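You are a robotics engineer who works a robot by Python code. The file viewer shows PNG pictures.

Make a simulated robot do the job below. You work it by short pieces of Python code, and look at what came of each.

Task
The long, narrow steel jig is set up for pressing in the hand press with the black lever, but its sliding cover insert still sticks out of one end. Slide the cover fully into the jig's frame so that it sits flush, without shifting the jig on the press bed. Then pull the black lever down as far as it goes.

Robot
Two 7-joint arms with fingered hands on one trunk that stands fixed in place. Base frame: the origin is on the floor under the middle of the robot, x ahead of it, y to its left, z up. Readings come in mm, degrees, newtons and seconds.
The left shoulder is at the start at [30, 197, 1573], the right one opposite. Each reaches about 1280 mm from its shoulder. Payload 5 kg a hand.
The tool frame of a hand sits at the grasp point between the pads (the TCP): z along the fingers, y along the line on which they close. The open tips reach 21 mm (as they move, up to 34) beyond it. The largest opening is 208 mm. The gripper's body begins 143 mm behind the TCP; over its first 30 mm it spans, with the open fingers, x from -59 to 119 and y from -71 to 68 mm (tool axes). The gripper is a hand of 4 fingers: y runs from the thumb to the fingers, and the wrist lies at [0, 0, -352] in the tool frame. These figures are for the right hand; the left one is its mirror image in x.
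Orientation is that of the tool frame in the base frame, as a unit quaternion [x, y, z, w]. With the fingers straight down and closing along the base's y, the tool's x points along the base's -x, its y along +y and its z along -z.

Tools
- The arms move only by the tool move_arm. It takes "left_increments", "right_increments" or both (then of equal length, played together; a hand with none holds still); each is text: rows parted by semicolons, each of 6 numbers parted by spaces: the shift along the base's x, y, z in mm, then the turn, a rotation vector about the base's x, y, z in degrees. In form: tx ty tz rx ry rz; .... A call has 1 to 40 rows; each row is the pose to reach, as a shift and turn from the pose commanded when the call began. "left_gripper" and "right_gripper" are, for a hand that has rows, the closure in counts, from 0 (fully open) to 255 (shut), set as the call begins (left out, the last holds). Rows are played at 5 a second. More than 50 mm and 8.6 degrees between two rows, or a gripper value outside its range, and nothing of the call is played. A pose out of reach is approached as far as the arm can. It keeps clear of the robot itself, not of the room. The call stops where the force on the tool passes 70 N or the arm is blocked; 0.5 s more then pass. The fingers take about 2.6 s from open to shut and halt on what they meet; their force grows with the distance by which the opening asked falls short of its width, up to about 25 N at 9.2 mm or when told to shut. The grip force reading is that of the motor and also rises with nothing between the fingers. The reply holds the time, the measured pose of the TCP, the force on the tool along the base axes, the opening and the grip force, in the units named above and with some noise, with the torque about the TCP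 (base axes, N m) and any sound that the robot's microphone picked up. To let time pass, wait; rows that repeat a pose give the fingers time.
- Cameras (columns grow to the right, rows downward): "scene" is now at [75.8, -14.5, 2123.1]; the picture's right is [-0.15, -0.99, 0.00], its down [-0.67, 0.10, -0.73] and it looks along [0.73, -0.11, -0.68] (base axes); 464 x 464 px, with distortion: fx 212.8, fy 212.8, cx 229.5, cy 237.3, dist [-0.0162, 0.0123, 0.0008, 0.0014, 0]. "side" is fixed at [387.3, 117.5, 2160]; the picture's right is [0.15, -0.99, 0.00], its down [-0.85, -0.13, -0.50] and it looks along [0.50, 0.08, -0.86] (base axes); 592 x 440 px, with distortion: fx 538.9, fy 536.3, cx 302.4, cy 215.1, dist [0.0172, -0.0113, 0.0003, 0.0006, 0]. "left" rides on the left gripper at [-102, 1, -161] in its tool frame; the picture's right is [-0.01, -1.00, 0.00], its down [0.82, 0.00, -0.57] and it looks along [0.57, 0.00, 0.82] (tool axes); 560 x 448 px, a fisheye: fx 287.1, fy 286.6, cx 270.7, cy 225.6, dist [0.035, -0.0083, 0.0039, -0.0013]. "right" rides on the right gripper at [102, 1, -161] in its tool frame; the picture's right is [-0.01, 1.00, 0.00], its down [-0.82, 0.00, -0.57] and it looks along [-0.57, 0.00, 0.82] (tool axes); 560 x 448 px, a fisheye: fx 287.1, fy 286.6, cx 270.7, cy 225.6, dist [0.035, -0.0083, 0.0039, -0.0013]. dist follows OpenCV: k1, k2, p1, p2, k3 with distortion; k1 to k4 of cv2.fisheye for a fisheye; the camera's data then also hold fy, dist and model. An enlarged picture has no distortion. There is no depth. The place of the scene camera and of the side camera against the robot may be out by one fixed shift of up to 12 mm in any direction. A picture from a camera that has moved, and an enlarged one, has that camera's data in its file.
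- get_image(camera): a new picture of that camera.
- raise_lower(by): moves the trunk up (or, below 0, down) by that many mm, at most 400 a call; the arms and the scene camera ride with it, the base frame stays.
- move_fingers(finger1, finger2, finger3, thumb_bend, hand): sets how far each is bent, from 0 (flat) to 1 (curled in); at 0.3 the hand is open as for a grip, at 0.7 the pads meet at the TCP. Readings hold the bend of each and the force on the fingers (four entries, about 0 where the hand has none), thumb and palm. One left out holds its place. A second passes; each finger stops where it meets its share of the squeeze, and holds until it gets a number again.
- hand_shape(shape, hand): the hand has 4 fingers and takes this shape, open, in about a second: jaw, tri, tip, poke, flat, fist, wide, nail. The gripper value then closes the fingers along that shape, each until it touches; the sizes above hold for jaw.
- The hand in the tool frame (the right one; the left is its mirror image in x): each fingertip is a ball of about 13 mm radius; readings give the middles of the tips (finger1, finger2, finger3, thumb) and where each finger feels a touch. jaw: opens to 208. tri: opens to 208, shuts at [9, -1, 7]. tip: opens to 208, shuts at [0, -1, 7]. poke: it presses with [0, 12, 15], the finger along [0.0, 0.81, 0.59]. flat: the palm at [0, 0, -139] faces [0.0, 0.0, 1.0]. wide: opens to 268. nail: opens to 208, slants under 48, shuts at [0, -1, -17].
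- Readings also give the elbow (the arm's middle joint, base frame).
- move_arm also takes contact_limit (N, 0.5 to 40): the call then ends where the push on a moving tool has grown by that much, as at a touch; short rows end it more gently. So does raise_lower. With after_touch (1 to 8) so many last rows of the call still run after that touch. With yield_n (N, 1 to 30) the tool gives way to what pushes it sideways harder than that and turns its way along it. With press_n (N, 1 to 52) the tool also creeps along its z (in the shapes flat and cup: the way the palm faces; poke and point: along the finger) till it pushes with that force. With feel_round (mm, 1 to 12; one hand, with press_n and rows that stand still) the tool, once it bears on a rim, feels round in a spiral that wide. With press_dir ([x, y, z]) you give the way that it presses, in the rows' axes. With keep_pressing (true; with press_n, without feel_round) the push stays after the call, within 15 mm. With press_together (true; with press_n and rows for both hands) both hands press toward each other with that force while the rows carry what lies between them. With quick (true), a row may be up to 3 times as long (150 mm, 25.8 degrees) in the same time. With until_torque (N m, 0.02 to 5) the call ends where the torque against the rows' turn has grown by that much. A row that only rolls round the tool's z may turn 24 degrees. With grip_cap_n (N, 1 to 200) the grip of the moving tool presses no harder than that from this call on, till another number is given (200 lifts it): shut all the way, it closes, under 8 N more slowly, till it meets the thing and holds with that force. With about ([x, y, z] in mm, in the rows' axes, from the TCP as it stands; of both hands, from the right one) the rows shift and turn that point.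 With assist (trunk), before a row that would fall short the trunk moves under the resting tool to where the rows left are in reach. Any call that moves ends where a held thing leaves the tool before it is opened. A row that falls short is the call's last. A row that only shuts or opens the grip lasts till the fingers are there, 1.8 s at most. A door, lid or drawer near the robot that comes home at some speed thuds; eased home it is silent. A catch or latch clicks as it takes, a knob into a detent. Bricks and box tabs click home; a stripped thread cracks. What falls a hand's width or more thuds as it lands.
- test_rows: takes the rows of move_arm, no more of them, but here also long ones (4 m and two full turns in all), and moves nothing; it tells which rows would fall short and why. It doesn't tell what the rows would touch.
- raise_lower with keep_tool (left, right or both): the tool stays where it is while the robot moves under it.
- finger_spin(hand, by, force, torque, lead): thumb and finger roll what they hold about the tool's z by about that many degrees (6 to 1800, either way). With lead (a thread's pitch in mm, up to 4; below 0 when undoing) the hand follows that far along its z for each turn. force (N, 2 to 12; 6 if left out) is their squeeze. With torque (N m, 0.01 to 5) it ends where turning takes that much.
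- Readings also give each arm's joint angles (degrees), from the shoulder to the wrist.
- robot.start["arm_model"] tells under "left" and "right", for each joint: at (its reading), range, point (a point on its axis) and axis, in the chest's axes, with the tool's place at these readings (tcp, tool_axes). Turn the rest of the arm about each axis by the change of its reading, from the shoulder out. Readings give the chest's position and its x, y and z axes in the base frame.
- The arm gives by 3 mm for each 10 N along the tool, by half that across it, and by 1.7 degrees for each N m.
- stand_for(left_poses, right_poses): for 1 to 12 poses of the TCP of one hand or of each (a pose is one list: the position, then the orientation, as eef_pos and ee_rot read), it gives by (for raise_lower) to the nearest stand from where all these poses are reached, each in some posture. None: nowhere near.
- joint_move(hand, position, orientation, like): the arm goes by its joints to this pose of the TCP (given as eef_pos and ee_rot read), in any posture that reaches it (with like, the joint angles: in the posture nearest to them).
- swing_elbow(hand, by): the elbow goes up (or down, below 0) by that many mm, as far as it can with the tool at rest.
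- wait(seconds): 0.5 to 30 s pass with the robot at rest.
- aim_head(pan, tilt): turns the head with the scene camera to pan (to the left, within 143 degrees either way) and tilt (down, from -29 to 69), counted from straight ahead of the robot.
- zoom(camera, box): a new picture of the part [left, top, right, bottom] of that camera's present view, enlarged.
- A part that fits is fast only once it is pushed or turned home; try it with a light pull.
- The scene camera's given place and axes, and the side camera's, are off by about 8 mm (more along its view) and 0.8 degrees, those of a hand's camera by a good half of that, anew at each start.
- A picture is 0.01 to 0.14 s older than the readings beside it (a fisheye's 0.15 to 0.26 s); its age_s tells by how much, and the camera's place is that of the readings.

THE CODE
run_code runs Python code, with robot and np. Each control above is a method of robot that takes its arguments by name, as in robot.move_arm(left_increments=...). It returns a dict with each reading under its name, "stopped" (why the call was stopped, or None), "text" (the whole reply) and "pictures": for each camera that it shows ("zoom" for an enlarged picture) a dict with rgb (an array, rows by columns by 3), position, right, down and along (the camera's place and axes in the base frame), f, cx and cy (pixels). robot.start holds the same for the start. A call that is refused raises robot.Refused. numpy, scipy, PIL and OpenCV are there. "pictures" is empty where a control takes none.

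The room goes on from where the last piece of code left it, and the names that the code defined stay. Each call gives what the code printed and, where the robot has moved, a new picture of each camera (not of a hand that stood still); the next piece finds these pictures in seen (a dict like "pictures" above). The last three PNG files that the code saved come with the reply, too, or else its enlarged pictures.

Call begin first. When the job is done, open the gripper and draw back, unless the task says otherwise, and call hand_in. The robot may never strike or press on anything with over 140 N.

Request:
begin()

```text
The code runs in /workdir/runs/start0.
time_s: 0.0
left_eef_pos: [616.3, 315.3, 1607.0]
left_ee_rot: [0.0, 1.0, 0.001, -0.001]
left_contact_force: [-0.5, 0.0, 0.0]
left_wrist_torque: [0.0, 0.01, 0.02]
left_finger_gap: 207.9
left_grip_force: 0.0
left_shape: jaw
left_bend: [0.3, 0.3, 0.3, 0.3]
left_finger forces: [0.0, 0.1, 0.1, 0.1, 0.0, 0.0]
left_fingertips: [[-37.2, 117.8, 7.5], [0.1, 116.3, 7.8], [37.4, 117.2, 7.9], [-0.1, -120.1, 6.0]]
left_joint angles: [-9.6, 11.8, -8.7, 90.6, -18.7, 78.5, 94.9]
left_elbow: [166.5, 337.1, 2010.2]
right_eef_pos: [625.3, -187.3, 1626.8]
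right_ee_rot: [-0.001, 1.0, 0.0, -0.001]
right_contact_force: [-0.6, 0.0, 0.0]
right_wrist_torque: [-0.02, 0.03, 0.01]
right_finger_gap: 208.0
right_grip_force: 0.1
right_shape: jaw
right_bend: [0.3, 0.3, 0.3, 0.3]
right_finger forces: [0.0, 0.0, 0.0, 0.1, 0.1, 0.0]
right_fingertips: [[36.2, 116.0, 9.1], [-0.6, 116.4, 8.9], [-37.0, 116.0, 8.5], [0.3, -119.0, 6.0]]
right_joint angles: [-10.0, 15.4, 5.2, 88.9, -21.0, 81.7, -70.9]
right_elbow: [194.1, -320.2, 2006.8]
trunk travel left (down, up): [-425.0, 65.0]
chest position: [4.9, 1.0, 1570.2]
chest axes: [[1.0, 0.0004, -0.0034], [-0.0004, 1.0, -0.0004], [0.0034, 0.0004, 1.0]]
head pan, tilt: [-8.9, 42.5]
at 0 s; pictures: scene, right, left, side
```

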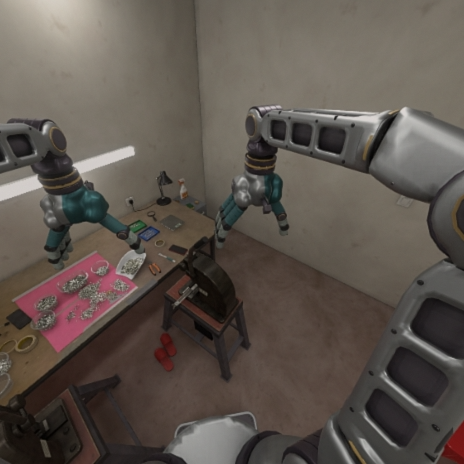

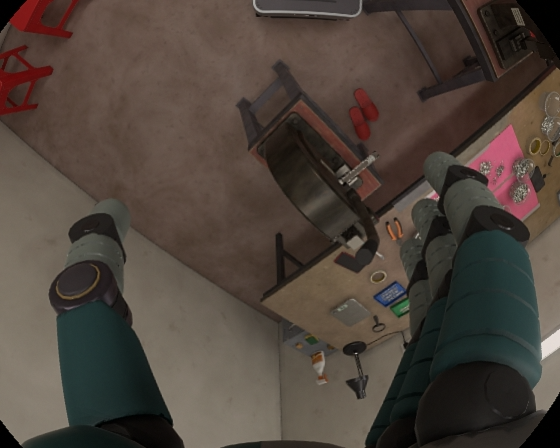

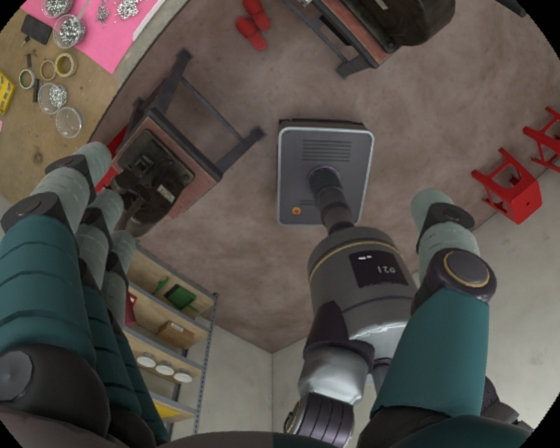

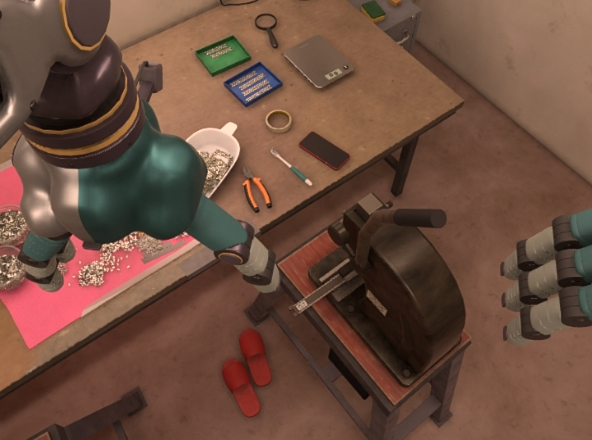

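```python
print(robot.start.keys())
for k,v in robot.start['pictures'].items():
    print(k,{a:b for a,b in v.items() if a!='rgb'})
print(robot.start['arm_model'])
r=robot.zoom(camera='side',box=[270,180,480,390])
r=robot.zoom(camera='side',box=[280,240,380,340])
r=robot.zoom(camera='right',box=[240,100,420,280])
```

```text
dict_keys(['stopped', 'text', 'time_s', 'left_eef_pos', 'left_ee_rot', 'left_contact_force', 'left_wrist_torque', 'left_finger_gap', 'left_grip_force', 'left_shape', 'left_bend', 'left_finger forces', 'left_fingertips', 'left_joint angles', 'left_elbow', 'right_eef_pos', 'right_ee_rot', 'right_contact_force', 'right_wrist_torque', 'right_finger_gap', 'right_grip_force', 'right_shape', 'right_bend', 'right_finger forces', 'right_fingertips', 'right_joint angles', 'right_elbow', 'trunk travel left (down, up)', 'chest position', 'chest axes', 'head pan, tilt', 'pictures', 'arm_model'])
scene {'position': array([  75.8,  -14.5, 2123.1]), 'right': array([-1.538e-01, -9.881e-01,  9.000e-04]), 'down': array([-0.6702,  0.1036, -0.7349]), 'along': array([ 0.7261, -0.1136, -0.6782]), 'f': 212.8, 'cx': 229.5, 'cy': 237.3, 'fy': 212.8, 'dist': array([-0.0162,  0.0123,  0.0008,  0.0014,  0.    ]), 'model': 'radial', 'age_s': 0.024}
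right {'position': array([ 522.1, -188.3, 1790.3]), 'right': array([3.2e-03, 1.0e+00, 6.0e-04]), 'down': array([ 0.8211, -0.003 ,  0.5707]), 'along': array([ 0.5707, -0.0014, -0.8211]), 'f': 287.1, 'cx': 270.7, 'cy': 225.6, 'fy': 286.6, 'dist': array([ 0.035 , -0.0083,  0.0039, -0.0013]), 'model': 'fisheye', 'age_s': 0.191}
left {'position': array([ 717.4,  317.7, 1768.2]), 'right': array([ 0.0057, -1.    ,  0.0011]), 'down': array([-0.8204, -0.004 ,  0.5718]), 'along': array([-0.5717, -0.0042, -0.8204]), 'f': 287.1, 'cx': 270.7, 'cy': 225.6, 'fy': 286.6, 'dist': array([ 0.035 , -0.0083,  0.0039, -0.0013]), 'model': 'fisheye', 'age_s': 0.202}
side {'position': array([ 387.3,  117.5, 2160. ]), 'right': array([ 0.1546, -0.988 ,  0.    ]), 'down': array([-0.8541, -0.1336, -0.5027]), 'along': array([ 0.4967,  0.0777, -0.8644]), 'f': 538.9, 'cx': 302.4, 'cy': 215.1, 'fy': 536.3, 'dist': array([ 0.0172, -0.0113,  0.0003,  0.0006,  0.    ]), 'model': 'radial', 'age_s': 0.041}
{'left': {'at': [-9.55, 11.82, -8.69, 90.63, -18.66, 78.53, 94.91], 'range': [[-129.0, 129.0], [-84.0, 118.0], [-147.0, 147.0], [2.0, 147.0], [-164.0, 164.0], [-115.0, 115.0], [-172.0, 172.0]], 'point': [[25.2, 135.3, -165.3], [24.7, 196.2, 1.9], [53.2, 239.8, 135.6], [162.0, 337.9, 439.8], [309.2, 339.1, 452.6], [602.8, 314.0, 394.6], [603.2, 314.0, 324.6]], 'axis': [[-0.0032, 0.3425, 0.9395], [0.1671, 0.9265, -0.3372], [-0.1988, -0.3033, -0.9319], [0.0193, 0.9495, -0.3132], [-0.9776, 0.0836, 0.1932], [0.0854, 0.9964, 0.0008], [-0.0059, -0.0003, 1.0]], 'slides': [False, False, False, False, False, False, False], 'tcp': [604.8, 314.1, 42.5], 'tool_axes': [[-1.0, -0.0003, -0.0059], [-0.0003, 1.0, 0.0003], [0.0059, 0.0003, -1.0]]}, 'right': {'at': [-10.01, 15.41, 5.17, 88.87, -20.96, 81.66, -70.85], 'range':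 [[-129.0, 129.0], [-84.0, 118.0], [-147.0, 147.0], [2.0, 147.0], [-164.0, 164.0], [-115.0, 115.0], [-172.0, 172.0]], 'point': [[25.2, -136.4, -165.5], [24.7, -197.5, 1.7], [61.8, -238.8, 134.1], [188.5, -320.9, 436.1], [331.0, -287.6, 456.3], [611.9, -189.9, 414.4], [612.3, -189.9, 344.4]], 'axis': [[0.0032, 0.3433, -0.9392], [-0.1749, 0.9249, 0.3375], [0.2587, -0.2876, 0.9222], [-0.2598, 0.8988, 0.3531], [0.9353, 0.3251, -0.1395], [-0.3285, 0.9445, -0.0012], [0.0057, 0.0007, -1.0]], 'slides': [False, False, False, False, False, False, False], 'tcp': [613.9, -189.7, 62.2], 'tool_axes': [[-1.0, -0.0005, -0.0057], [-0.0005, 1.0, 0.0007], [0.0057, 0.0007, -1.0]]}}
at 0 s; pictures: 002_zoom.png, 003_zoom.png, 004_zoom.png
```

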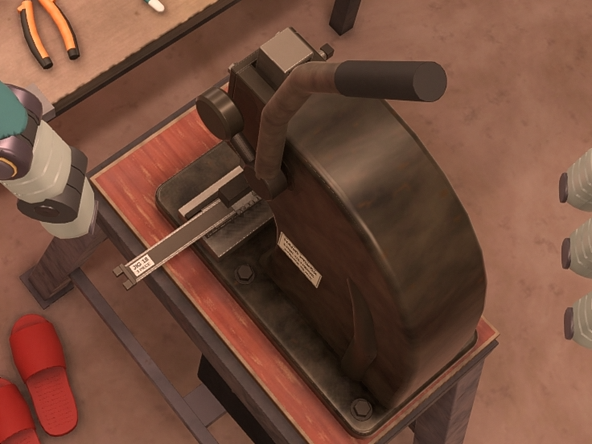

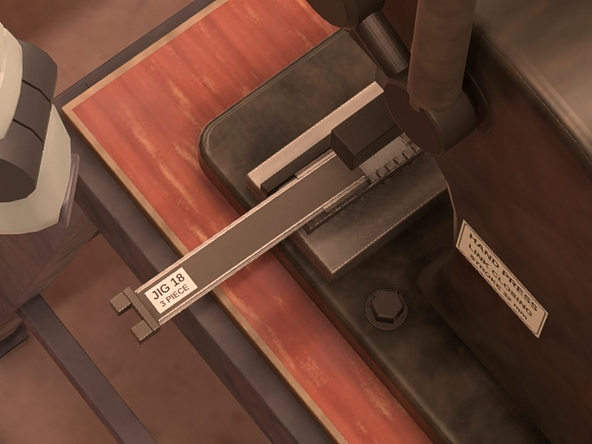

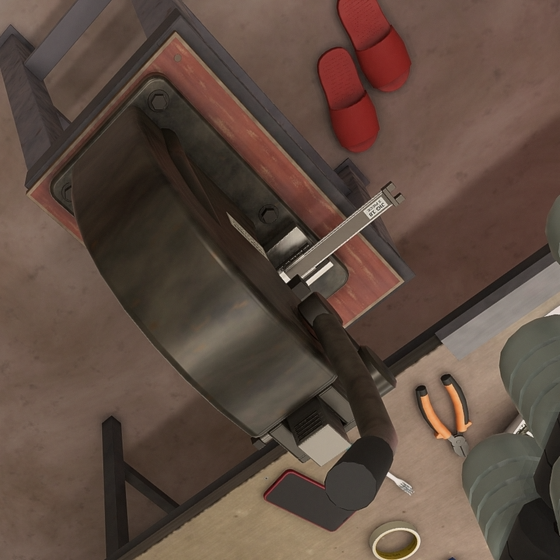

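```python
import cv2
from PIL import Image
from scipy.spatial.transform import Rotation as R
np.set_printoptions(precision=1,suppress=True,linewidth=150)
def ray(p,u,v):
    K=np.array([[p['f'],0,p['cx']],[0,p.get('fy',p['f']),p['cy']],[0,0,1.]])
    pt=np.array([[[u,v]]],float)
    m=p.get('model')
    if m=='fisheye': x=cv2.fisheye.undistortPoints(pt,K,np.array(p['dist'],float)).ravel()
    elif m=='radial': x=cv2.undistortPoints(pt,K,np.array(p['dist'],float)).ravel()
    else: x=[(u-p['cx'])/p['f'],(v-p['cy'])/p.get('fy',p['f'])]
    d=x[0]*np.array(p['right'])+x[1]*np.array(p['down'])+np.array(p['along'])
    return np.array(p['position'],float),d/np.linalg.norm(d)
def proj(p,X):
    X=np.atleast_2d(np.array(X,float))-np.array(p['position'])
    c=np.stack([X@p['right'],X@p['down'],X@p['along']],1)
    K=np.array([[p['f'],0,p['cx']],[0,p.get('fy',p['f']),p['cy']],[0,0,1.]])
    m=p.get('model')
    if m=='fisheye': o=cv2.fisheye.projectPoints(c[None],np.zeros(3),np.zeros(3),K,np.array(p['dist'],float))[0]
    else: o=cv2.projectPoints(c,np.zeros(3),np.zeros(3),K,np.array(p['dist'],float) if m=='radial' else np.zeros(5))[0]
    return o.reshape(-1,2)
def tri(*obs):
    A=np.zeros((3,3));b=np.zeros(3);rs=[]
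    for p,u,v in obs:
        o,d=ray(p,u,v);M=np.eye(3)-np.outer(d,d);A+=M;b+=M@o;rs.append((o,M))
    X=np.linalg.solve(A,b)
    return X,np.array([np.linalg.norm(M@(X-o)) for o,M in rs])
def atz(p,u,v,z):
    o,d=ray(p,u,v);return o+d*(z-o[2])/d[2]
Z={}
def zoom(name,cam,box):
    Z[name]=robot.zoom(camera=cam,box=[int(b) for b in box])['pictures']['zoom'];return Z[name]
a=zoom('s1','side',[270,180,480,390])
print({k:v for k,v in a.items() if k!='rgb'})
zoom('s2','side',[280,240,380,340])
zoom('r1','right',[240,100,420,280])
zoom('r2','right',[325,140,395,210])
zoom('c1','scene',[150,225,260,335])
zoom('s3','side',[330,185,450,305])
```

```text
{'position': array([ 387.3,  117.5, 2160. ]), 'right': array([ 0.2, -1. ,  0. ]), 'down': array([-0.9, -0.1, -0.5]), 'along': array([ 0.5,  0.1, -0.9]), 'f': 1135.6, 'cx': 143.3, 'cy': 74.2, 'age_s': 0.041}
at 0 s; pictures: 008_zoom.png, 009_zoom.png, 010_zoom.png
```

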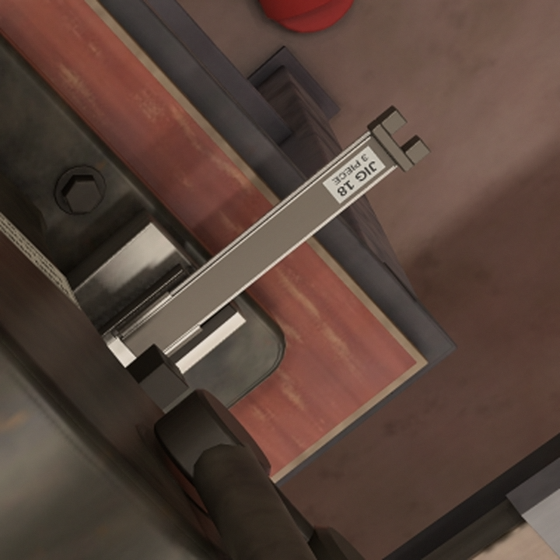

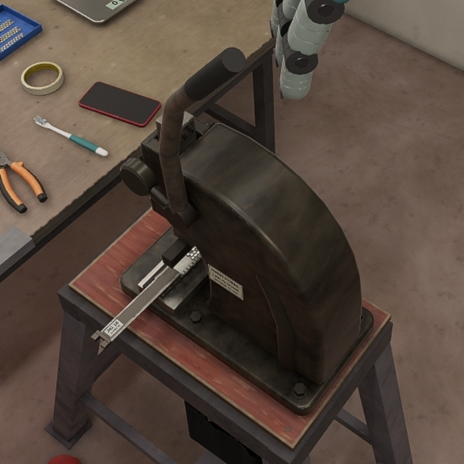

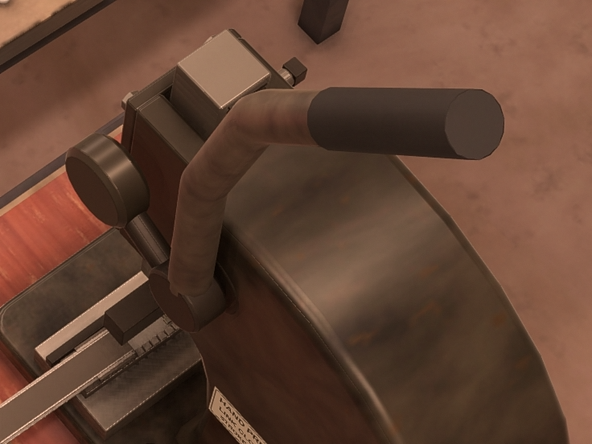

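```python
print('label',tri((Z['s2'],171,290),(Z['r2'],354,174),(Z['c1'],114,328)))
print('lever end',tri((Z['s3'],474,124),(Z['r1'],352,484),(Z['c1'],233,59)))
print('bolt',tri((Z['s2'],386,307),(Z['r2'],80,188),(Z['c1'],196,315)))
print('bolt2',tri((Z['s1'],362,407),(Z['r1'],157,100),(Z['c1'],300,388)))
print('table corner',tri((Z['s2'],60,108),(Z['r2'],427,362),(Z['c1'],68,285)))
print('table corner2',tri((Z['s1'],499,333),(Z['r1'],25,192),(Z['c1'],390,315)))
print('cw',tri((Z['s3'],95,187),(Z['c1'],132,178)))
print('hub',tri((Z['s3'],172,297),(Z['c1'],170,215)))
print('ram top',tri((Z['s3'],223,68),(Z['r1'],322,445)))
print('grip start',tri((Z['s3'],335,118),(Z['c1'],194,88)))
```

```text
label (array([914.1, 213. , 760.7]), array([13.4,  9. , 18.3]))
lever end (array([ 839.7,  -22.5, 1421. ]), array([6.6, 5.2, 9.7]))
bolt (array([936.3,  77.3, 727.5]), array([12. , 10.2, 19.4]))
bolt2 (array([784.8, -87.6, 714.8]), array([12. , 10.3, 21.2]))
table corner (array([1061.9,  312.2,  685. ]), array([14.2, 10.6, 18.8]))
table corner2 (array([ 924.8, -271. ,  667.8]), array([11.5, 13.5, 23.4]))
cw (array([ 944.8,  140.7, 1110.3]), array([9.7, 9.7]))
hub (array([ 890.9,   88.5, 1084.9]), array([11.8, 11.8]))
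ram top (array([1038.4,   63.3, 1130.4]), array([5.3, 5.3]))
grip start (array([ 868.5,   29.7, 1353.3]), array([8.5, 8.5]))
at 0 s; pictures: none, as the robot has not moved
```

```python
S={'last':robot.start}
def upd(r):
    S['last']=r;return r
def pose(h):
    r=S['last'];return np.array(r[h+'_eef_pos'],float),R.from_quat(r[h+'_ee_rot'])
def frame(z,y):
    z=np.array(z,float);z/=np.linalg.norm(z);y=np.array(y,float);y-=z*(y@z);y/=np.linalg.norm(y)
    return R.from_matrix(np.stack([np.cross(y,z),y,z],1))
def framex(z,x):
    z=np.array(z,float);z/=np.linalg.norm(z);x=np.array(x,float);x-=z*(x@z);x/=np.linalg.norm(x)
    return R.from_matrix(np.stack([x,np.cross(z,x),z],1))
def fmt(rows): return '; '.join(' '.join('%.2f'%v for v in r) for r in rows)
def rows_to(h,P,Q=None,step=35,astep=6,n=None):
    p,q=pose(h)
    d=np.array(P,float)-p
    rv=np.zeros(3) if Q is None else (Q*q.inv()).as_rotvec(degrees=True)
    if n is None: n=int(max(1,np.ceil(np.linalg.norm(d)/step),np.ceil(np.linalg.norm(rv)/astep)))
    return [np.r_[d*k/n,rv*k/n] for k in range(1,n+1)]
def show(r,hs=('left','right')):
    print('t',r['time_s'],'stopped',r['stopped'])
    for h in hs:
        print(h,np.array(r[h+'_eef_pos']),'F',np.array(r[h+'_contact_force']),'T',r[h+'_wrist_torque'],'gap',r[h+'_finger_gap'],'J',np.array(r[h+'_joint angles']),'elb',np.array(r[h+'_elbow']))
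def go(h,P,Q=None,step=35,astep=6,**kw):
    r=upd(robot.move_arm(**{h+'_increments':fmt(rows_to(h,P,Q,step,astep))},**kw));show(r,(h,));return r
def test(h,P,Q=None):
    r=robot.test_rows(**{h+'_increments':fmt(rows_to(h,P,Q,60,10))});print(r['text']);return r
U=np.array([.676,.737,0]);V=np.array([-.737,.676,0]);W=np.array([0,0,1.])
# left: tool pointing forward-down, camera on the far/left side
QL=framex([0.55,0.0,-0.83],[-0.3,-1,0])
print(QL.as_matrix(), (QL*pose('left')[1].inv()).as_rotvec(degrees=True))
test('left',[760,330,1080],QL)
print(robot.stand_for(left_poses=[list(np.r_[[760,330,1080],QL.as_quat()])])['text'])
QR=framex([0.75,0.1,-0.65],[0.3,-1,0])
print(QR.as_matrix(), (QR*pose('right')[1].inv()).as_rotvec(degrees=True))
test('right',[1150,-250,1100],QR)
print(robot.stand_for(right_poses=[list(np.r_[[1150,-250,1100],QR.as_quat()])])['text'])
zoom('c2','scene',[0,150,300,450])
```

```text
[[-0.2 -0.8  0.6]
 [-1.   0.2  0. ]
 [-0.1 -0.5 -0.8]] [-22.2 -28.6  73.7]
every row is in reach
left fingertips at the last pose, as now bent (base frame): [[675.0, 394.0, 1017.0], [668.0, 358.0, 1012.0], [660.0, 322.0, 1007.0], [858.0, 300.0, 1142.0]]
by: 0.0
[[ 0.2 -0.6  0.8]
 [-1.  -0.2  0.1]
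 [ 0.1 -0.8 -0.7]] [-39.1 -40.5  96.3]
every row is in reach
right fingertips at the last pose, as now bent (base frame): [[1089.0, -309.0, 1012.0], [1082.0, -273.0, 1009.0], [1074.0, -236.0, 1006.0], [1227.0, -229.0, 1188.0]]
by: -200.0
at 0 s; pictures: scene, side, 015_zoom.png
```

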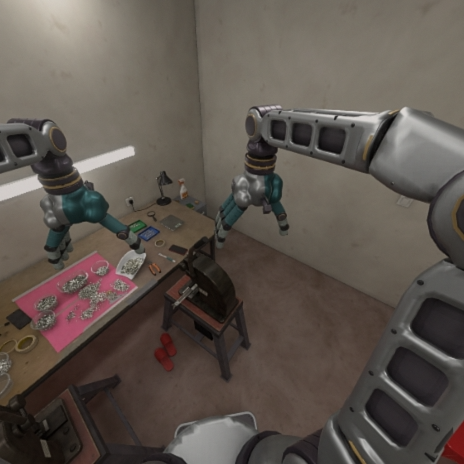

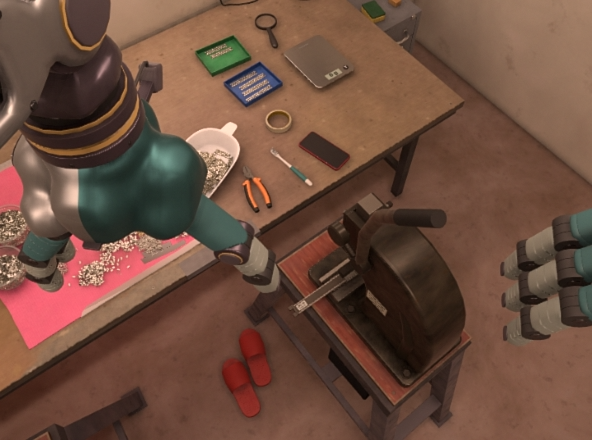

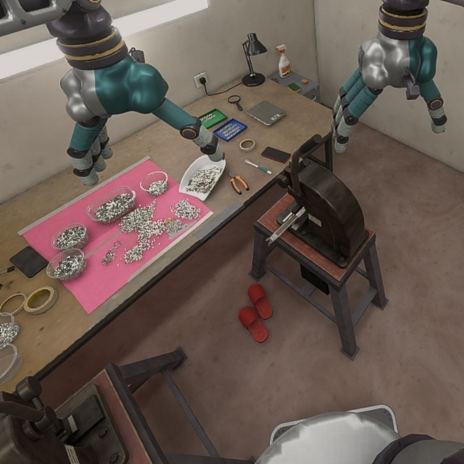

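```python
r=upd(robot.raise_lower(by=-250));show(r)
go('right',[750,-330,1330],R.from_rotvec((QR*pose('right')[1].inv()).as_rotvec()*0.7)*pose('right')[1])
go('right',[1150,-280,1120],QR)
go('left',[760,350,1100],QL)
```

```text
t 3.7 stopped None
left [ 616.1  314.7 1359.3] F [-0.5  0.  -0.4] T [0.0, 0.0, 0.01] gap 207.9 J [ -9.6  11.9  -8.7  90.5 -18.6  78.6  94.9] elb [ 168.9  337.4 1758.1]
right [ 625.2 -188.1 1378.6] F [ 0.  -0.6  0.7] T [-0.03, 0.01, -0.03] gap 208.0 J [ -9.9  15.5   5.4  88.7 -21.   81.8 -70.8] elb [ 194.6 -320.7 1757.7]
t 7.0 stopped None
right [ 747.4 -331.3 1328.8] F [ 0.4 -0.8 -0.7] T [-0.03, 0.01, -0.02] gap 208.0 J [   2.8    5.8    3.8  111.7  -46.9   31.4 -131.7] elb [ 121.9 -359.5 1764.6]
t 11.3 stopped None
right [1149.7 -282.4 1124.5] F [-0.6  0.   0.1] T [-0.02, -0.01, 0.0] gap 208.0 J [  22.9   64.1   39.1   53.9  -68.7   27.9 -170.6] elb [ 452.7 -394.8 1442.9]
t 15.2 stopped None
left [ 759.6  348.3 1099.3] F [ 0.  -1.2  1.1] T [0.01, -0.01, 0.02] gap 207.9 J [ -8.   24.  -24.7 117.1   0.3   3.  148.1] elb [ 261.7  325.6 1723.7]
at 15 s; pictures: scene, right, left, side
```

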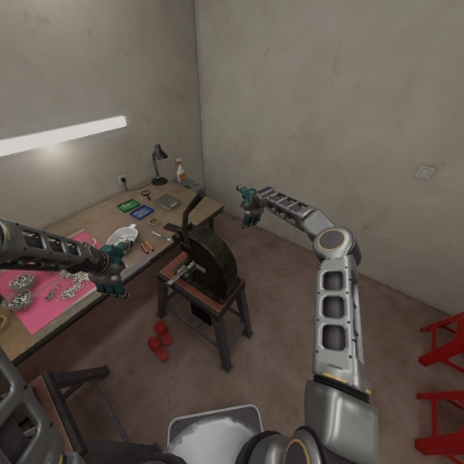

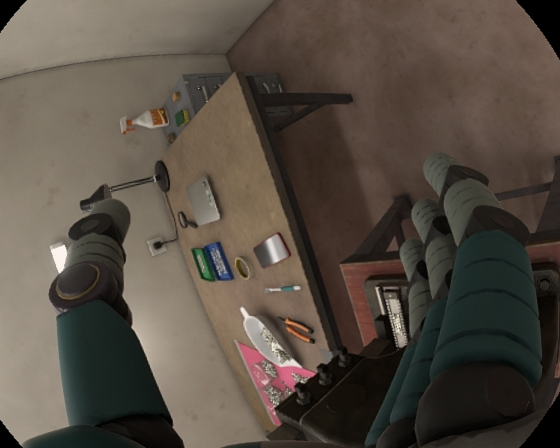

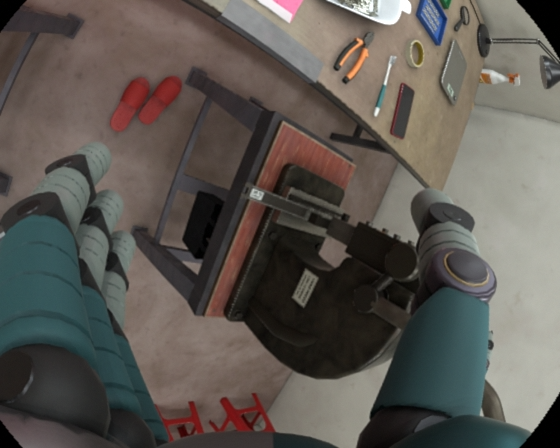

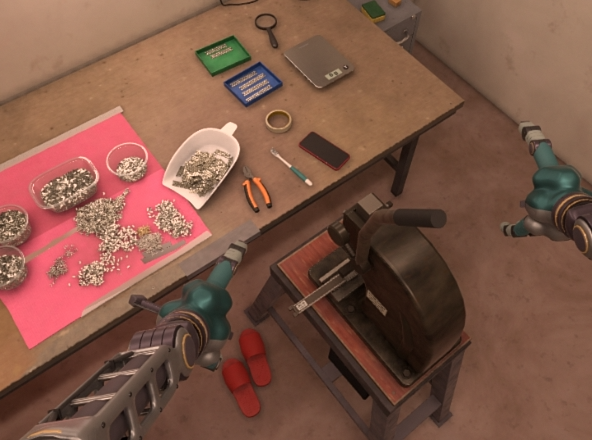

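```python
zoom('l1','left',[235,150,365,260])
zoom('r3','right',[355,270,445,360])
zoom('l2','left',[200,80,520,420])
```

```text
at 15 s; pictures: 022_zoom.png, 023_zoom.png, 024_zoom.png
```

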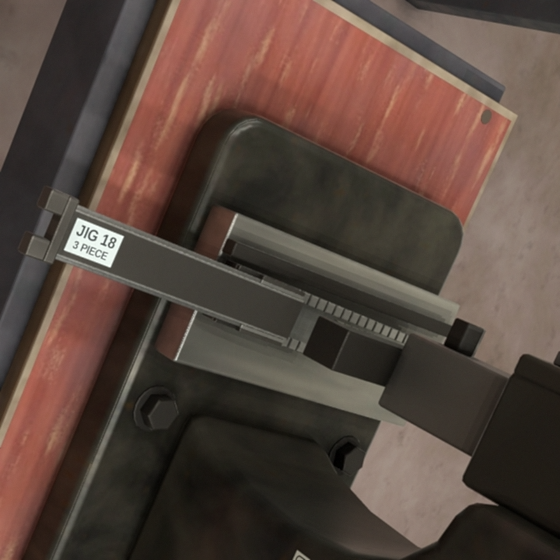

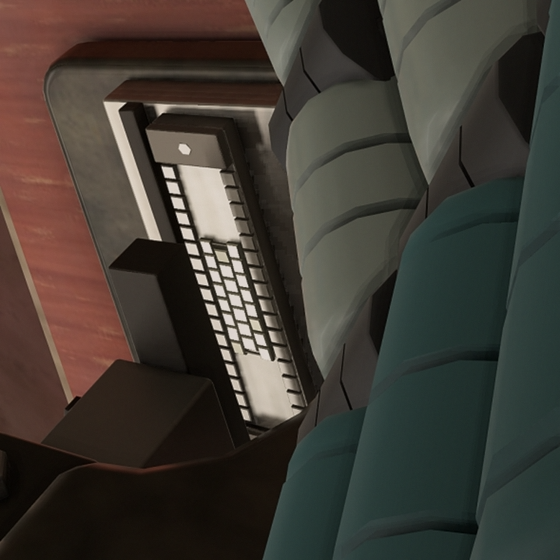

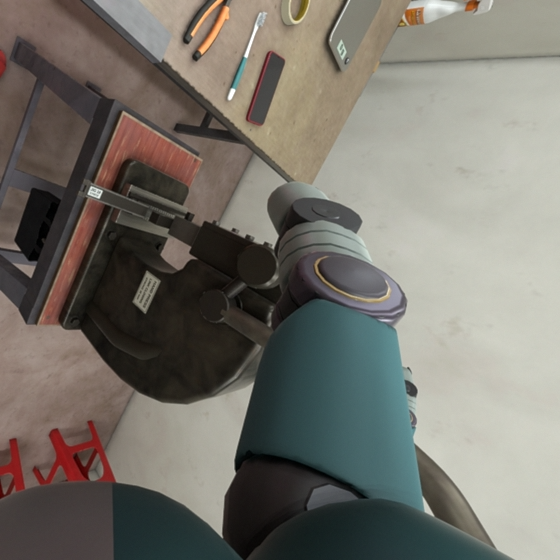

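```python
print('label',tri((Z['l1'],94,242),(Z['r2'],354,174)))
print('bolt',tri((Z['l1'],155,411),(Z['r2'],80,188)))
print('pin',atz(Z['r3'],184,149,770))
r=upd(robot.raise_lower(by=-130,keep_tool='both'));show(r)
QL2=framex([0.7,-0.1,-0.7],[-0.45,-1,0])
go('left',[790,330,900],QL2)
zoom('l3','left',[200,130,380,310])
QR2=framex([0.62,0.15,-0.77],[0.1,-1,0])
test('right',[1130,-230,960],QR2)
```

```text
label (array([899.7, 194.7, 788. ]), array([9.8, 9.8]))
bolt (array([920.4,  60.8, 753. ]), array([10.1, 10.1]))
pin [1082.9   29.4  770. ]
t 17.3 stopped None
left [ 761.7  350.5 1100.2] F [ 0.7  0.1 -0.6] T [-0.07, 0.07, -0.07] gap 207.9 J [-19.2  17.5 -33.5 114.   -5.1  13.7 154.5] elb [ 208.1  314.6 1662.5]
right [1150.4 -282.8 1123.6] F [1.4 0.5 0.2] T [-0.04, -0.03, 0.0] gap 208.0 J [  26.8   66.9   63.2   50.8  -85.2   43.5 -171.6] elb [ 445.4 -412.1 1335.5]
t 18.9 stopped None
left [786.8 330.4 900.9] F [-0.1  0.1  0. ] T [-0.01, -0.02, -0.03] gap 208.0 J [ 27.5  35.9   8.7 119.8  -7.6 -21.3 138. ] elb [ 315.6  452.4 1526.7]
every row is in reach
right fingertips at the last pose, as now bent (base frame): [[1054.0, -275.0, 876.0], [1048.0, -239.0, 878.0], [1042.0, -202.0, 881.0], [1225.0, -220.0, 1031.0]]
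at 19 s; pictures: scene, left, side, 027_zoom.png
```

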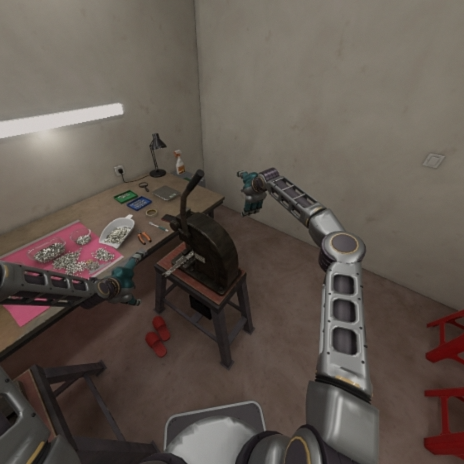

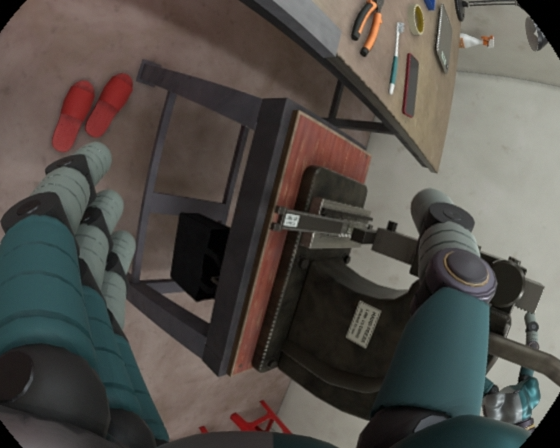

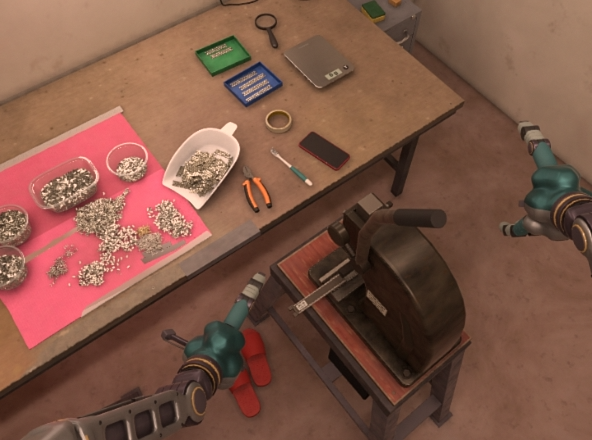

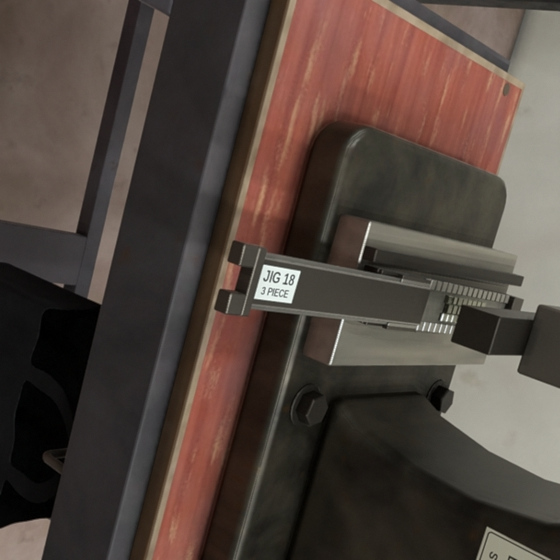

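```python
go('right',[1130,-230,960],QR2)
zoom('l4','left',[265,180,385,270])
zoom('r4','right',[220,200,440,420])
```

```text
t 20.4 stopped None
right [1132.7 -231.8  956. ] F [ 0.  -0.3  0.2] T [0.01, -0.01, -0.01] gap 208.0 J [  24.8   76.4   59.6   46.8  -82.6   44.  -167.7] elb [ 469.6 -384.  1264.8]
at 20 s; pictures: scene, right, side, 031_zoom.png, 032_zoom.png
```

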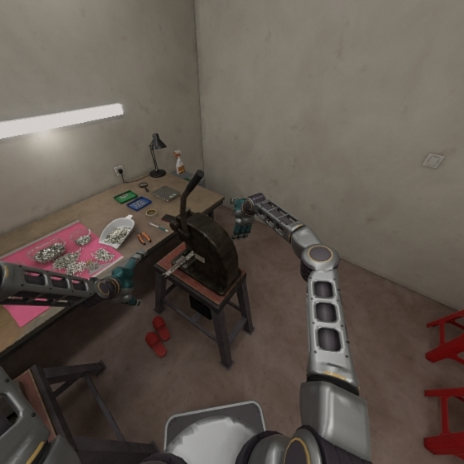

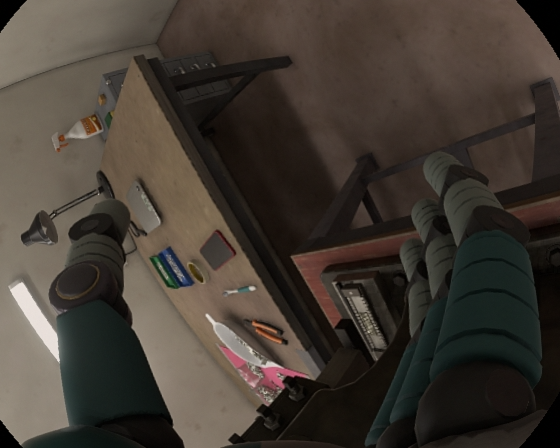

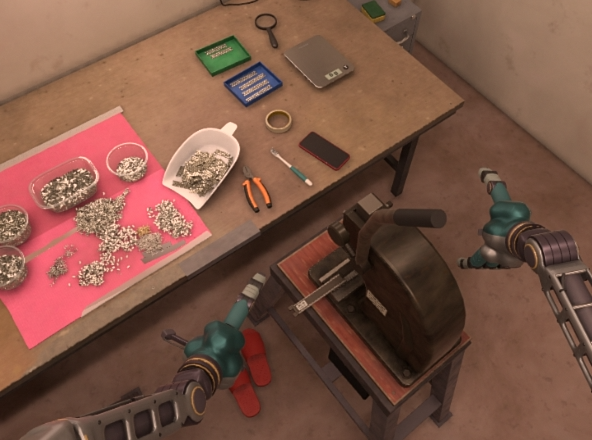

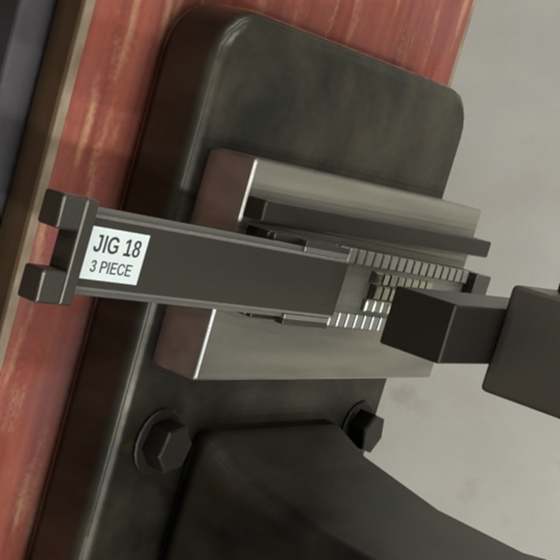

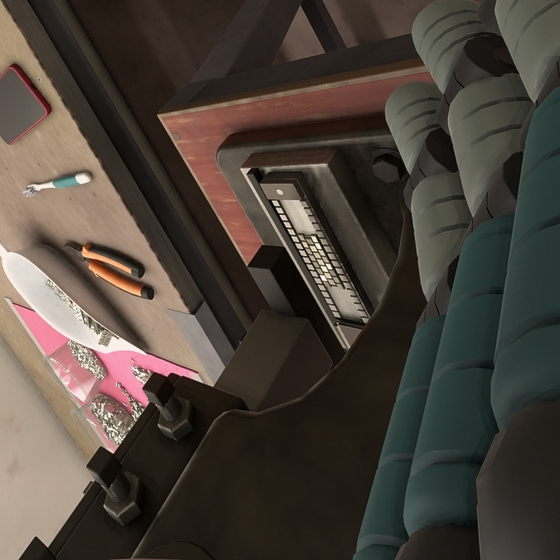

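```python
zoom('r5','right',[322,268,392,338])
zoom('l5','left',[300,195,370,255])
print('label',tri((Z['l1'],94,242),(Z['l4'],114,257)))
print('bolt',tri((Z['l1'],155,411),(Z['l4'],171,446)))
print('bed near front',tri((Z['l1'],238,212),(Z['l4'],254,156)))
print('bed near back',tri((Z['l1'],176,360),(Z['l4'],195,379)))
print('bed far front',tri((Z['l1'],460,305),(Z['l4'],480,208)))
print('pin',tri((Z['r3'],184,149),(Z['r4'],279,191)))
print('bed far front R',tri((Z['r3'],105,102),(Z['r4'],241,168)))
```

```text
label (array([888. , 198. , 790.8]), array([0.2, 0.2]))
bolt (array([905. ,  73.7, 765.5]), array([1.2, 1.2]))
bed near front (array([982.2, 160.9, 768.4]), array([0.4, 0.4]))
bed near back (array([921.6, 100.6, 772. ]), array([0.2, 0.2]))
bed far front (array([1125.5,   23.3,  771. ]), array([0.7, 0.7]))
pin (array([1083.6,   21.8,  778. ]), array([1.4, 1.4]))
bed far front R (array([1123.1,   46.4,  761.2]), array([1.6, 1.6]))
at 20 s; pictures: 034_zoom.png, 035_zoom.png
```

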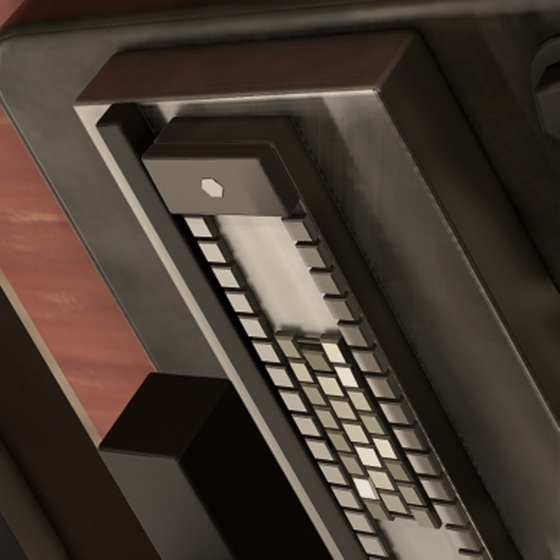

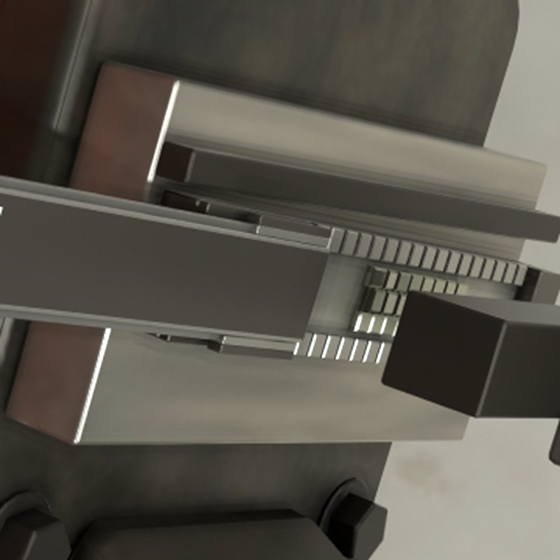

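```python
VIEWS=[]
def grab(h,boxes=()):
    r=upd(robot.wait(seconds=0.6))
    p=robot.get_image(camera=h)['pictures'][h]
    P,Q=pose(h)
    v=dict(h=h,pic=p,P=P,Q=Q,zs=[])
    for b in boxes:
        v['zs'].append(robot.zoom(camera=h,box=b)['pictures']['zoom'])
    VIEWS.append(v);return v
def boxaround(p,X,half):
    u,v=proj(p,X)[0]
    u=np.clip(u,half,p['rgb'].shape[1]-half);v=np.clip(v,half,p['rgb'].shape[0]-half)
    return [int(u-half),int(v-half),int(u+half),int(v+half)]
def grab2(h,targets):
    v=grab(h)
    for X,half in targets:
        v['zs'].append(robot.zoom(camera=h,box=boxaround(v['pic'],X,half))['pictures']['zoom'])
    return v
TL=[([950,140,780],70)]
grab2('left',TL)
for P,Q in [([800,330,1000],framex([0.6,-0.2,-0.75],[-0.8,-1,0])),
            ([880,380,1080],framex([0.3,-0.1,-0.9],[-0.1,-1,0])),
            ([760,260,1000],framex([0.6,0.1,-0.8],[0.3,-1,0])),
            ([700,230,900],framex([0.85,0.15,-0.5],[0.2,-1,-0.2]))]:
    t=robot.test_rows(left_increments=fmt(rows_to('left',P,Q,60,10)))['text']
    print(t.split('\n')[0])
    if 'every row is in reach' in t:
        go('left',P,Q); grab2('left',TL)
```

```text
every row is in reach
t 22.1 stopped None
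left [ 798.3  331.5 1003.4] F [0.3 0.3 1. ] T [0.0, -0.04, -0.03] gap 208.0 J [ 32.6  27.4  18.3 111.8 -14.4   4.9 133.7] elb [ 256.7  456.3 1576.1]
every row is in reach
t 25.0 stopped None
left [ 878.9  379.8 1077.8] F [-0.5 -0.5 -0.3] T [-0.02, 0.0, 0.0] gap 208.0 J [ 10.3  36.   -1.5  74.9 -10.6  48.3 164.4] elb [ 339.3  377.4 1556.9]
every row is in reach
t 27.3 stopped None
left [759.9 261.4 999.2] F [ 0.1  0.  -0.1] T [0.0, 0.03, -0.09] gap 208.0 J [-33.6  32.7 -42.  122.9  23.3  -7.6 168.6] elb [ 283.1  203.4 1640.8]
every row is in reach
t 29.4 stopped None
left [700.2 228.4 899.5] F [1.  0.  0.3] T [0.01, 0.01, -0.03] gap 208.0 J [ -8.8  49.2 -14.2 140.1  13.5 -70.7 162.7] elb [ 415.2  247.5 1516. ]
at 30 s; pictures: scene, left, side, 048_zoom.png, 053_zoom.png, 058_zoom.png
```

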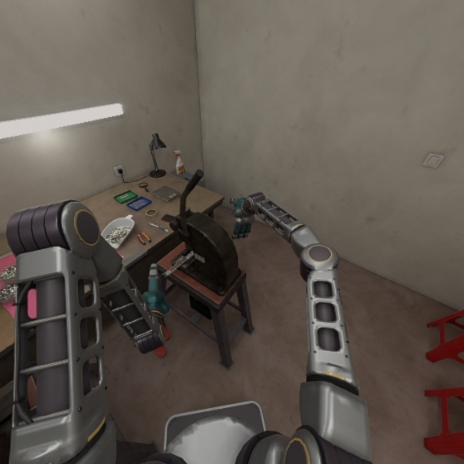

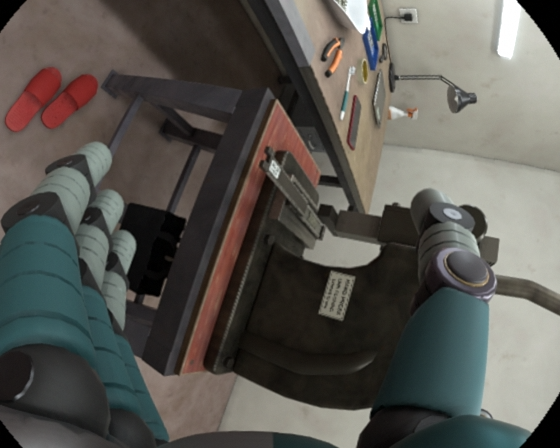

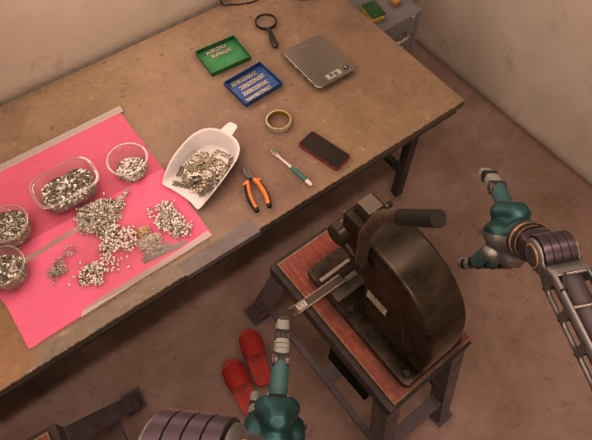

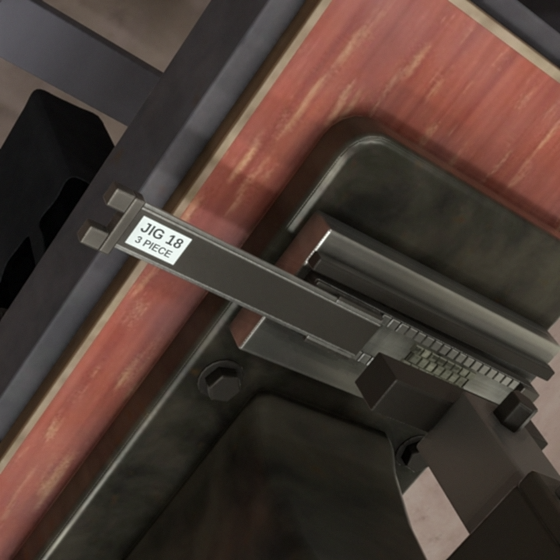

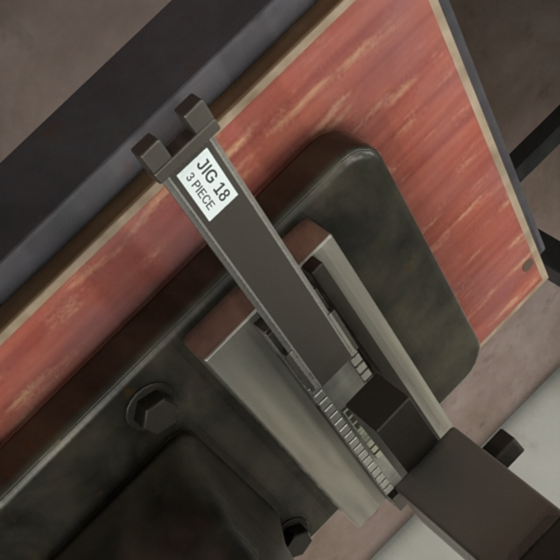

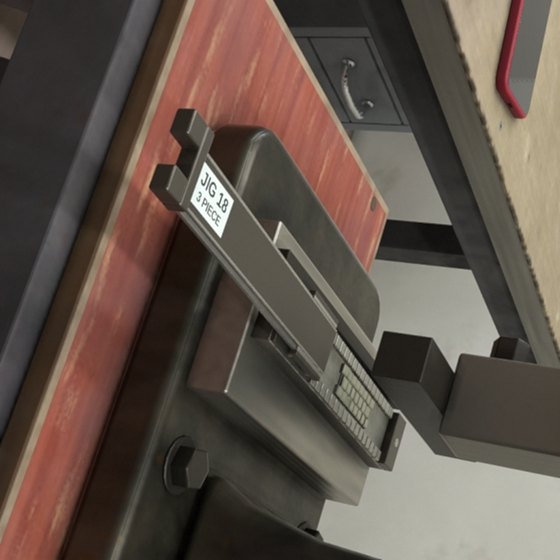

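```python
TR=[([1060,50,780],55)]
grab2('right',TR)
for P,Q in [([1130,-200,960],framex([0.6,0.35,-0.72],[0.3,-1,0])),
            ([1100,-230,1050],framex([0.55,0.25,-0.8],[-0.5,-1,0])),
            ([1170,-230,1020],framex([0.72,0.1,-0.65],[0.1,-1,0.5])),
            ([1160,-180,900],framex([0.7,0.3,-0.62],[0.3,-1,0.0]))]:
    t=robot.test_rows(right_increments=fmt(rows_to('right',P,Q,60,10)))['text']
    print(t)
    if 'every row is in reach' in t:
        go('right',P,Q); grab2('right',TR)
```

```text
right hand would fall short: row 1, 2 (row 1: joint 7 at its end (1 is at the shoulder); short by 12.0 mm and 5.0 degrees; another posture of the arm reaches the last pose; with assist the robot looks for a place from which the rows are in reach)
right fingertips at the last pose, as now bent (base frame): [[1068.0, -253.0, 872.0], [1053.0, -219.0, 876.0], [1039.0, -185.0, 880.0], [1216.0, -171.0, 1039.0]]
every row is in reach
right fingertips at the last pose, as now bent (base frame): [[1002.0, -211.0, 979.0], [1010.0, -179.0, 995.0], [1018.0, -146.0, 1011.0], [1199.0, -275.0, 1098.0]]
t 32.3 stopped None
right [1097.8 -231.5 1051.6] F [ 1.1 -0.4  0.4] T [0.01, 0.03, 0.03] gap 208.0 J [  24.4   70.7   64.3   44.3  -70.7   55.7 -147.1] elb [ 464.1 -390.2 1311.1]
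right hand would fall short: row 5, 6 (row 5: joint 7 at its end (1 is at the shoulder); short by 5.0 mm and 4.0 degrees; another posture of the arm reaches the last pose; with assist the robot looks for a place from which the rows are in reach)
right fingertips at the last pose, as now bent (base frame): [[1122.0, -309.0, 943.0], [1110.0, -275.0, 933.0], [1097.0, -242.0, 924.0], [1243.0, -179.0, 1101.0]]
right hand would fall short: row 4, 5 (row 4: joint 7 at its end (1 is at the shoulder); short by 7.0 mm and 2.0 degrees; another posture of the arm reaches the last pose; with assist the robot looks for a place from which the rows are in reach)
right fingertips at the last pose, as now bent (base frame): [[1109.0, -231.0, 804.0], [1096.0, -197.0, 806.0], [1083.0, -162.0, 808.0], [1236.0, -155.0, 990.0]]
at 33 s; pictures: scene, right, side, 062_zoom.png, 068_zoom.png
```

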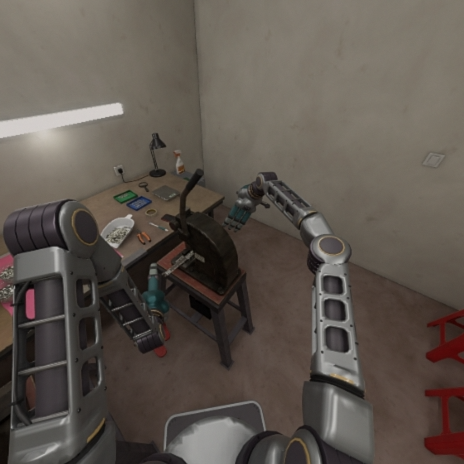

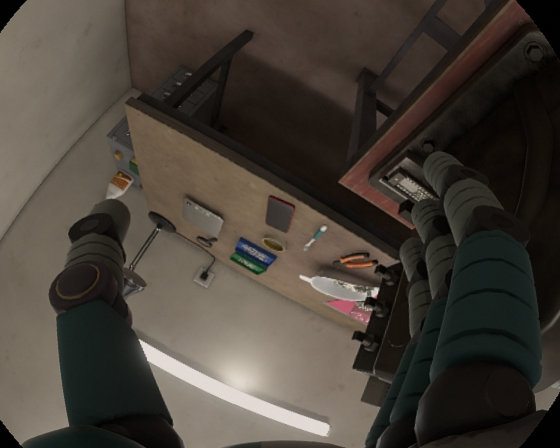

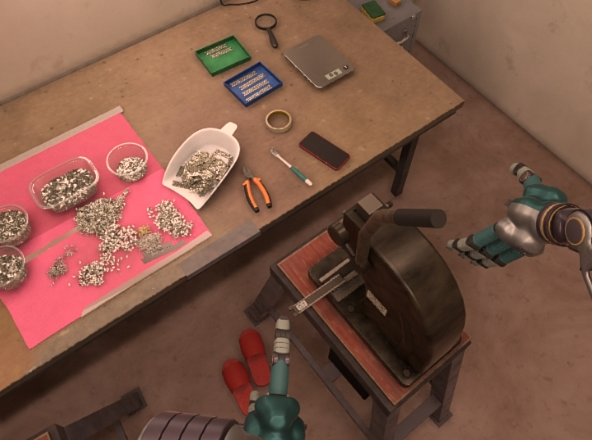

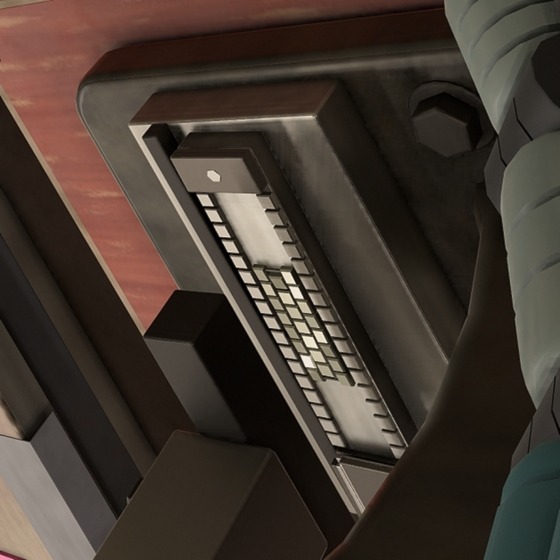

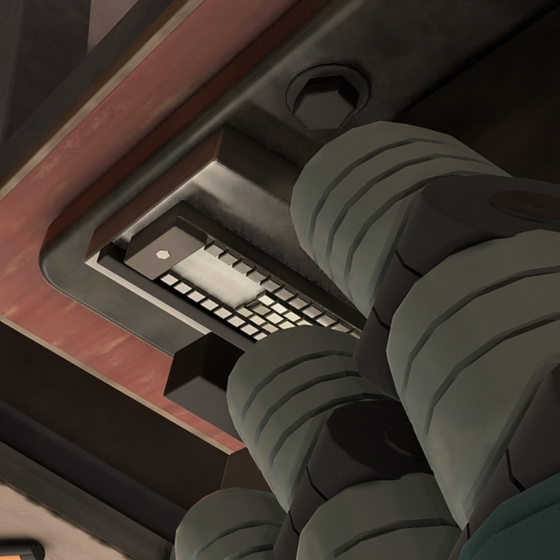

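```python
go('right',[1050,-300,1100],frame([0.6,0.0,-0.8],[0,1,0]))
grab2('right',TR)
r=upd(robot.hand_shape(shape='poke',hand='right'));print(r['text'])
r=upd(robot.hand_shape(shape='poke',hand='left'))
zoom('t1','side',[440,150,592,302])
zoom('t2','scene',[200,150,310,260])
```

```text
t 35.7 stopped None
right [1047.9 -298.3 1099.4] F [ 0.   0.  -0.1] T [0.05, 0.02, 0.05] gap 208.0 J [ 27.8  56.1  52.9  64.9 -79.4  51.4 -60.1] elb [ 410.3 -432.2 1405.5]
time_s: 37.9
left_eef_pos: [698.6, 227.5, 898.9]
left_ee_rot: [0.617, -0.609, 0.29, -0.406]
left_contact_force: [0.2, -0.1, 0.4]
left_wrist_torque: [-0.02, 0.0, -0.02]
left_finger_gap: 208.0
left_grip_force: 0.0
left_shape: jaw
left_bend: [0.3, 0.3, 0.3, 0.3]
left_finger forces: [0.0, 0.1, 0.0, 0.1, 0.0, 0.0]
left_fingertips: [[-37.2, 117.8, 7.5], [0.1, 116.3, 7.8], [37.4, 117.2, 7.9], [-0.5, -118.9, 6.7]]
left_joint angles: [-8.8, 48.6, -14.2, 140.2, 13.3, -69.9, 162.5]
left_elbow: [412.0, 249.3, 1516.4]
right_eef_pos: [1047.8, -298.0, 1099.5]
right_ee_rot: [-0.001, 0.949, -0.002, 0.315]
right_contact_force: [0.1, 0.2, -0.5]
right_wrist_torque: [0.04, -0.02, 0.03]
right_finger_gap: 0.0
right_grip_force: 0.0
right_shape: poke
right_bend: [0.81, 0.79, 0.81, 0.84]
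right_finger forces: [0.0, 0.0, 0.1, 0.0, 0.0, 0.1]
right_fingertips: [[36.5, 16.2, -50.9], [0.1, 16.7, -47.1], [-37.3, 15.9, -50.8], [0.6, 6.5, 8.1]]
right_joint angles: [27.8, 56.2, 53.0, 64.8, -79.3, 51.5, -60.5]
right_elbow: [408.4, -431.1, 1409.0]
trunk travel left (down, up): [-87.0, 403.0]
chest position: [4.9, -0.2, 1231.0]
chest axes: [[1.0, 0.0, -0.0045], [0.0, 1.0, 0.0007], [0.0045, -0.0007, 1.0]]
head pan, tilt: [-8.9, 42.5]
at 39 s; pictures: scene, right, left, side, 075_zoom.png, 078_zoom.png, 079_zoom.png
```

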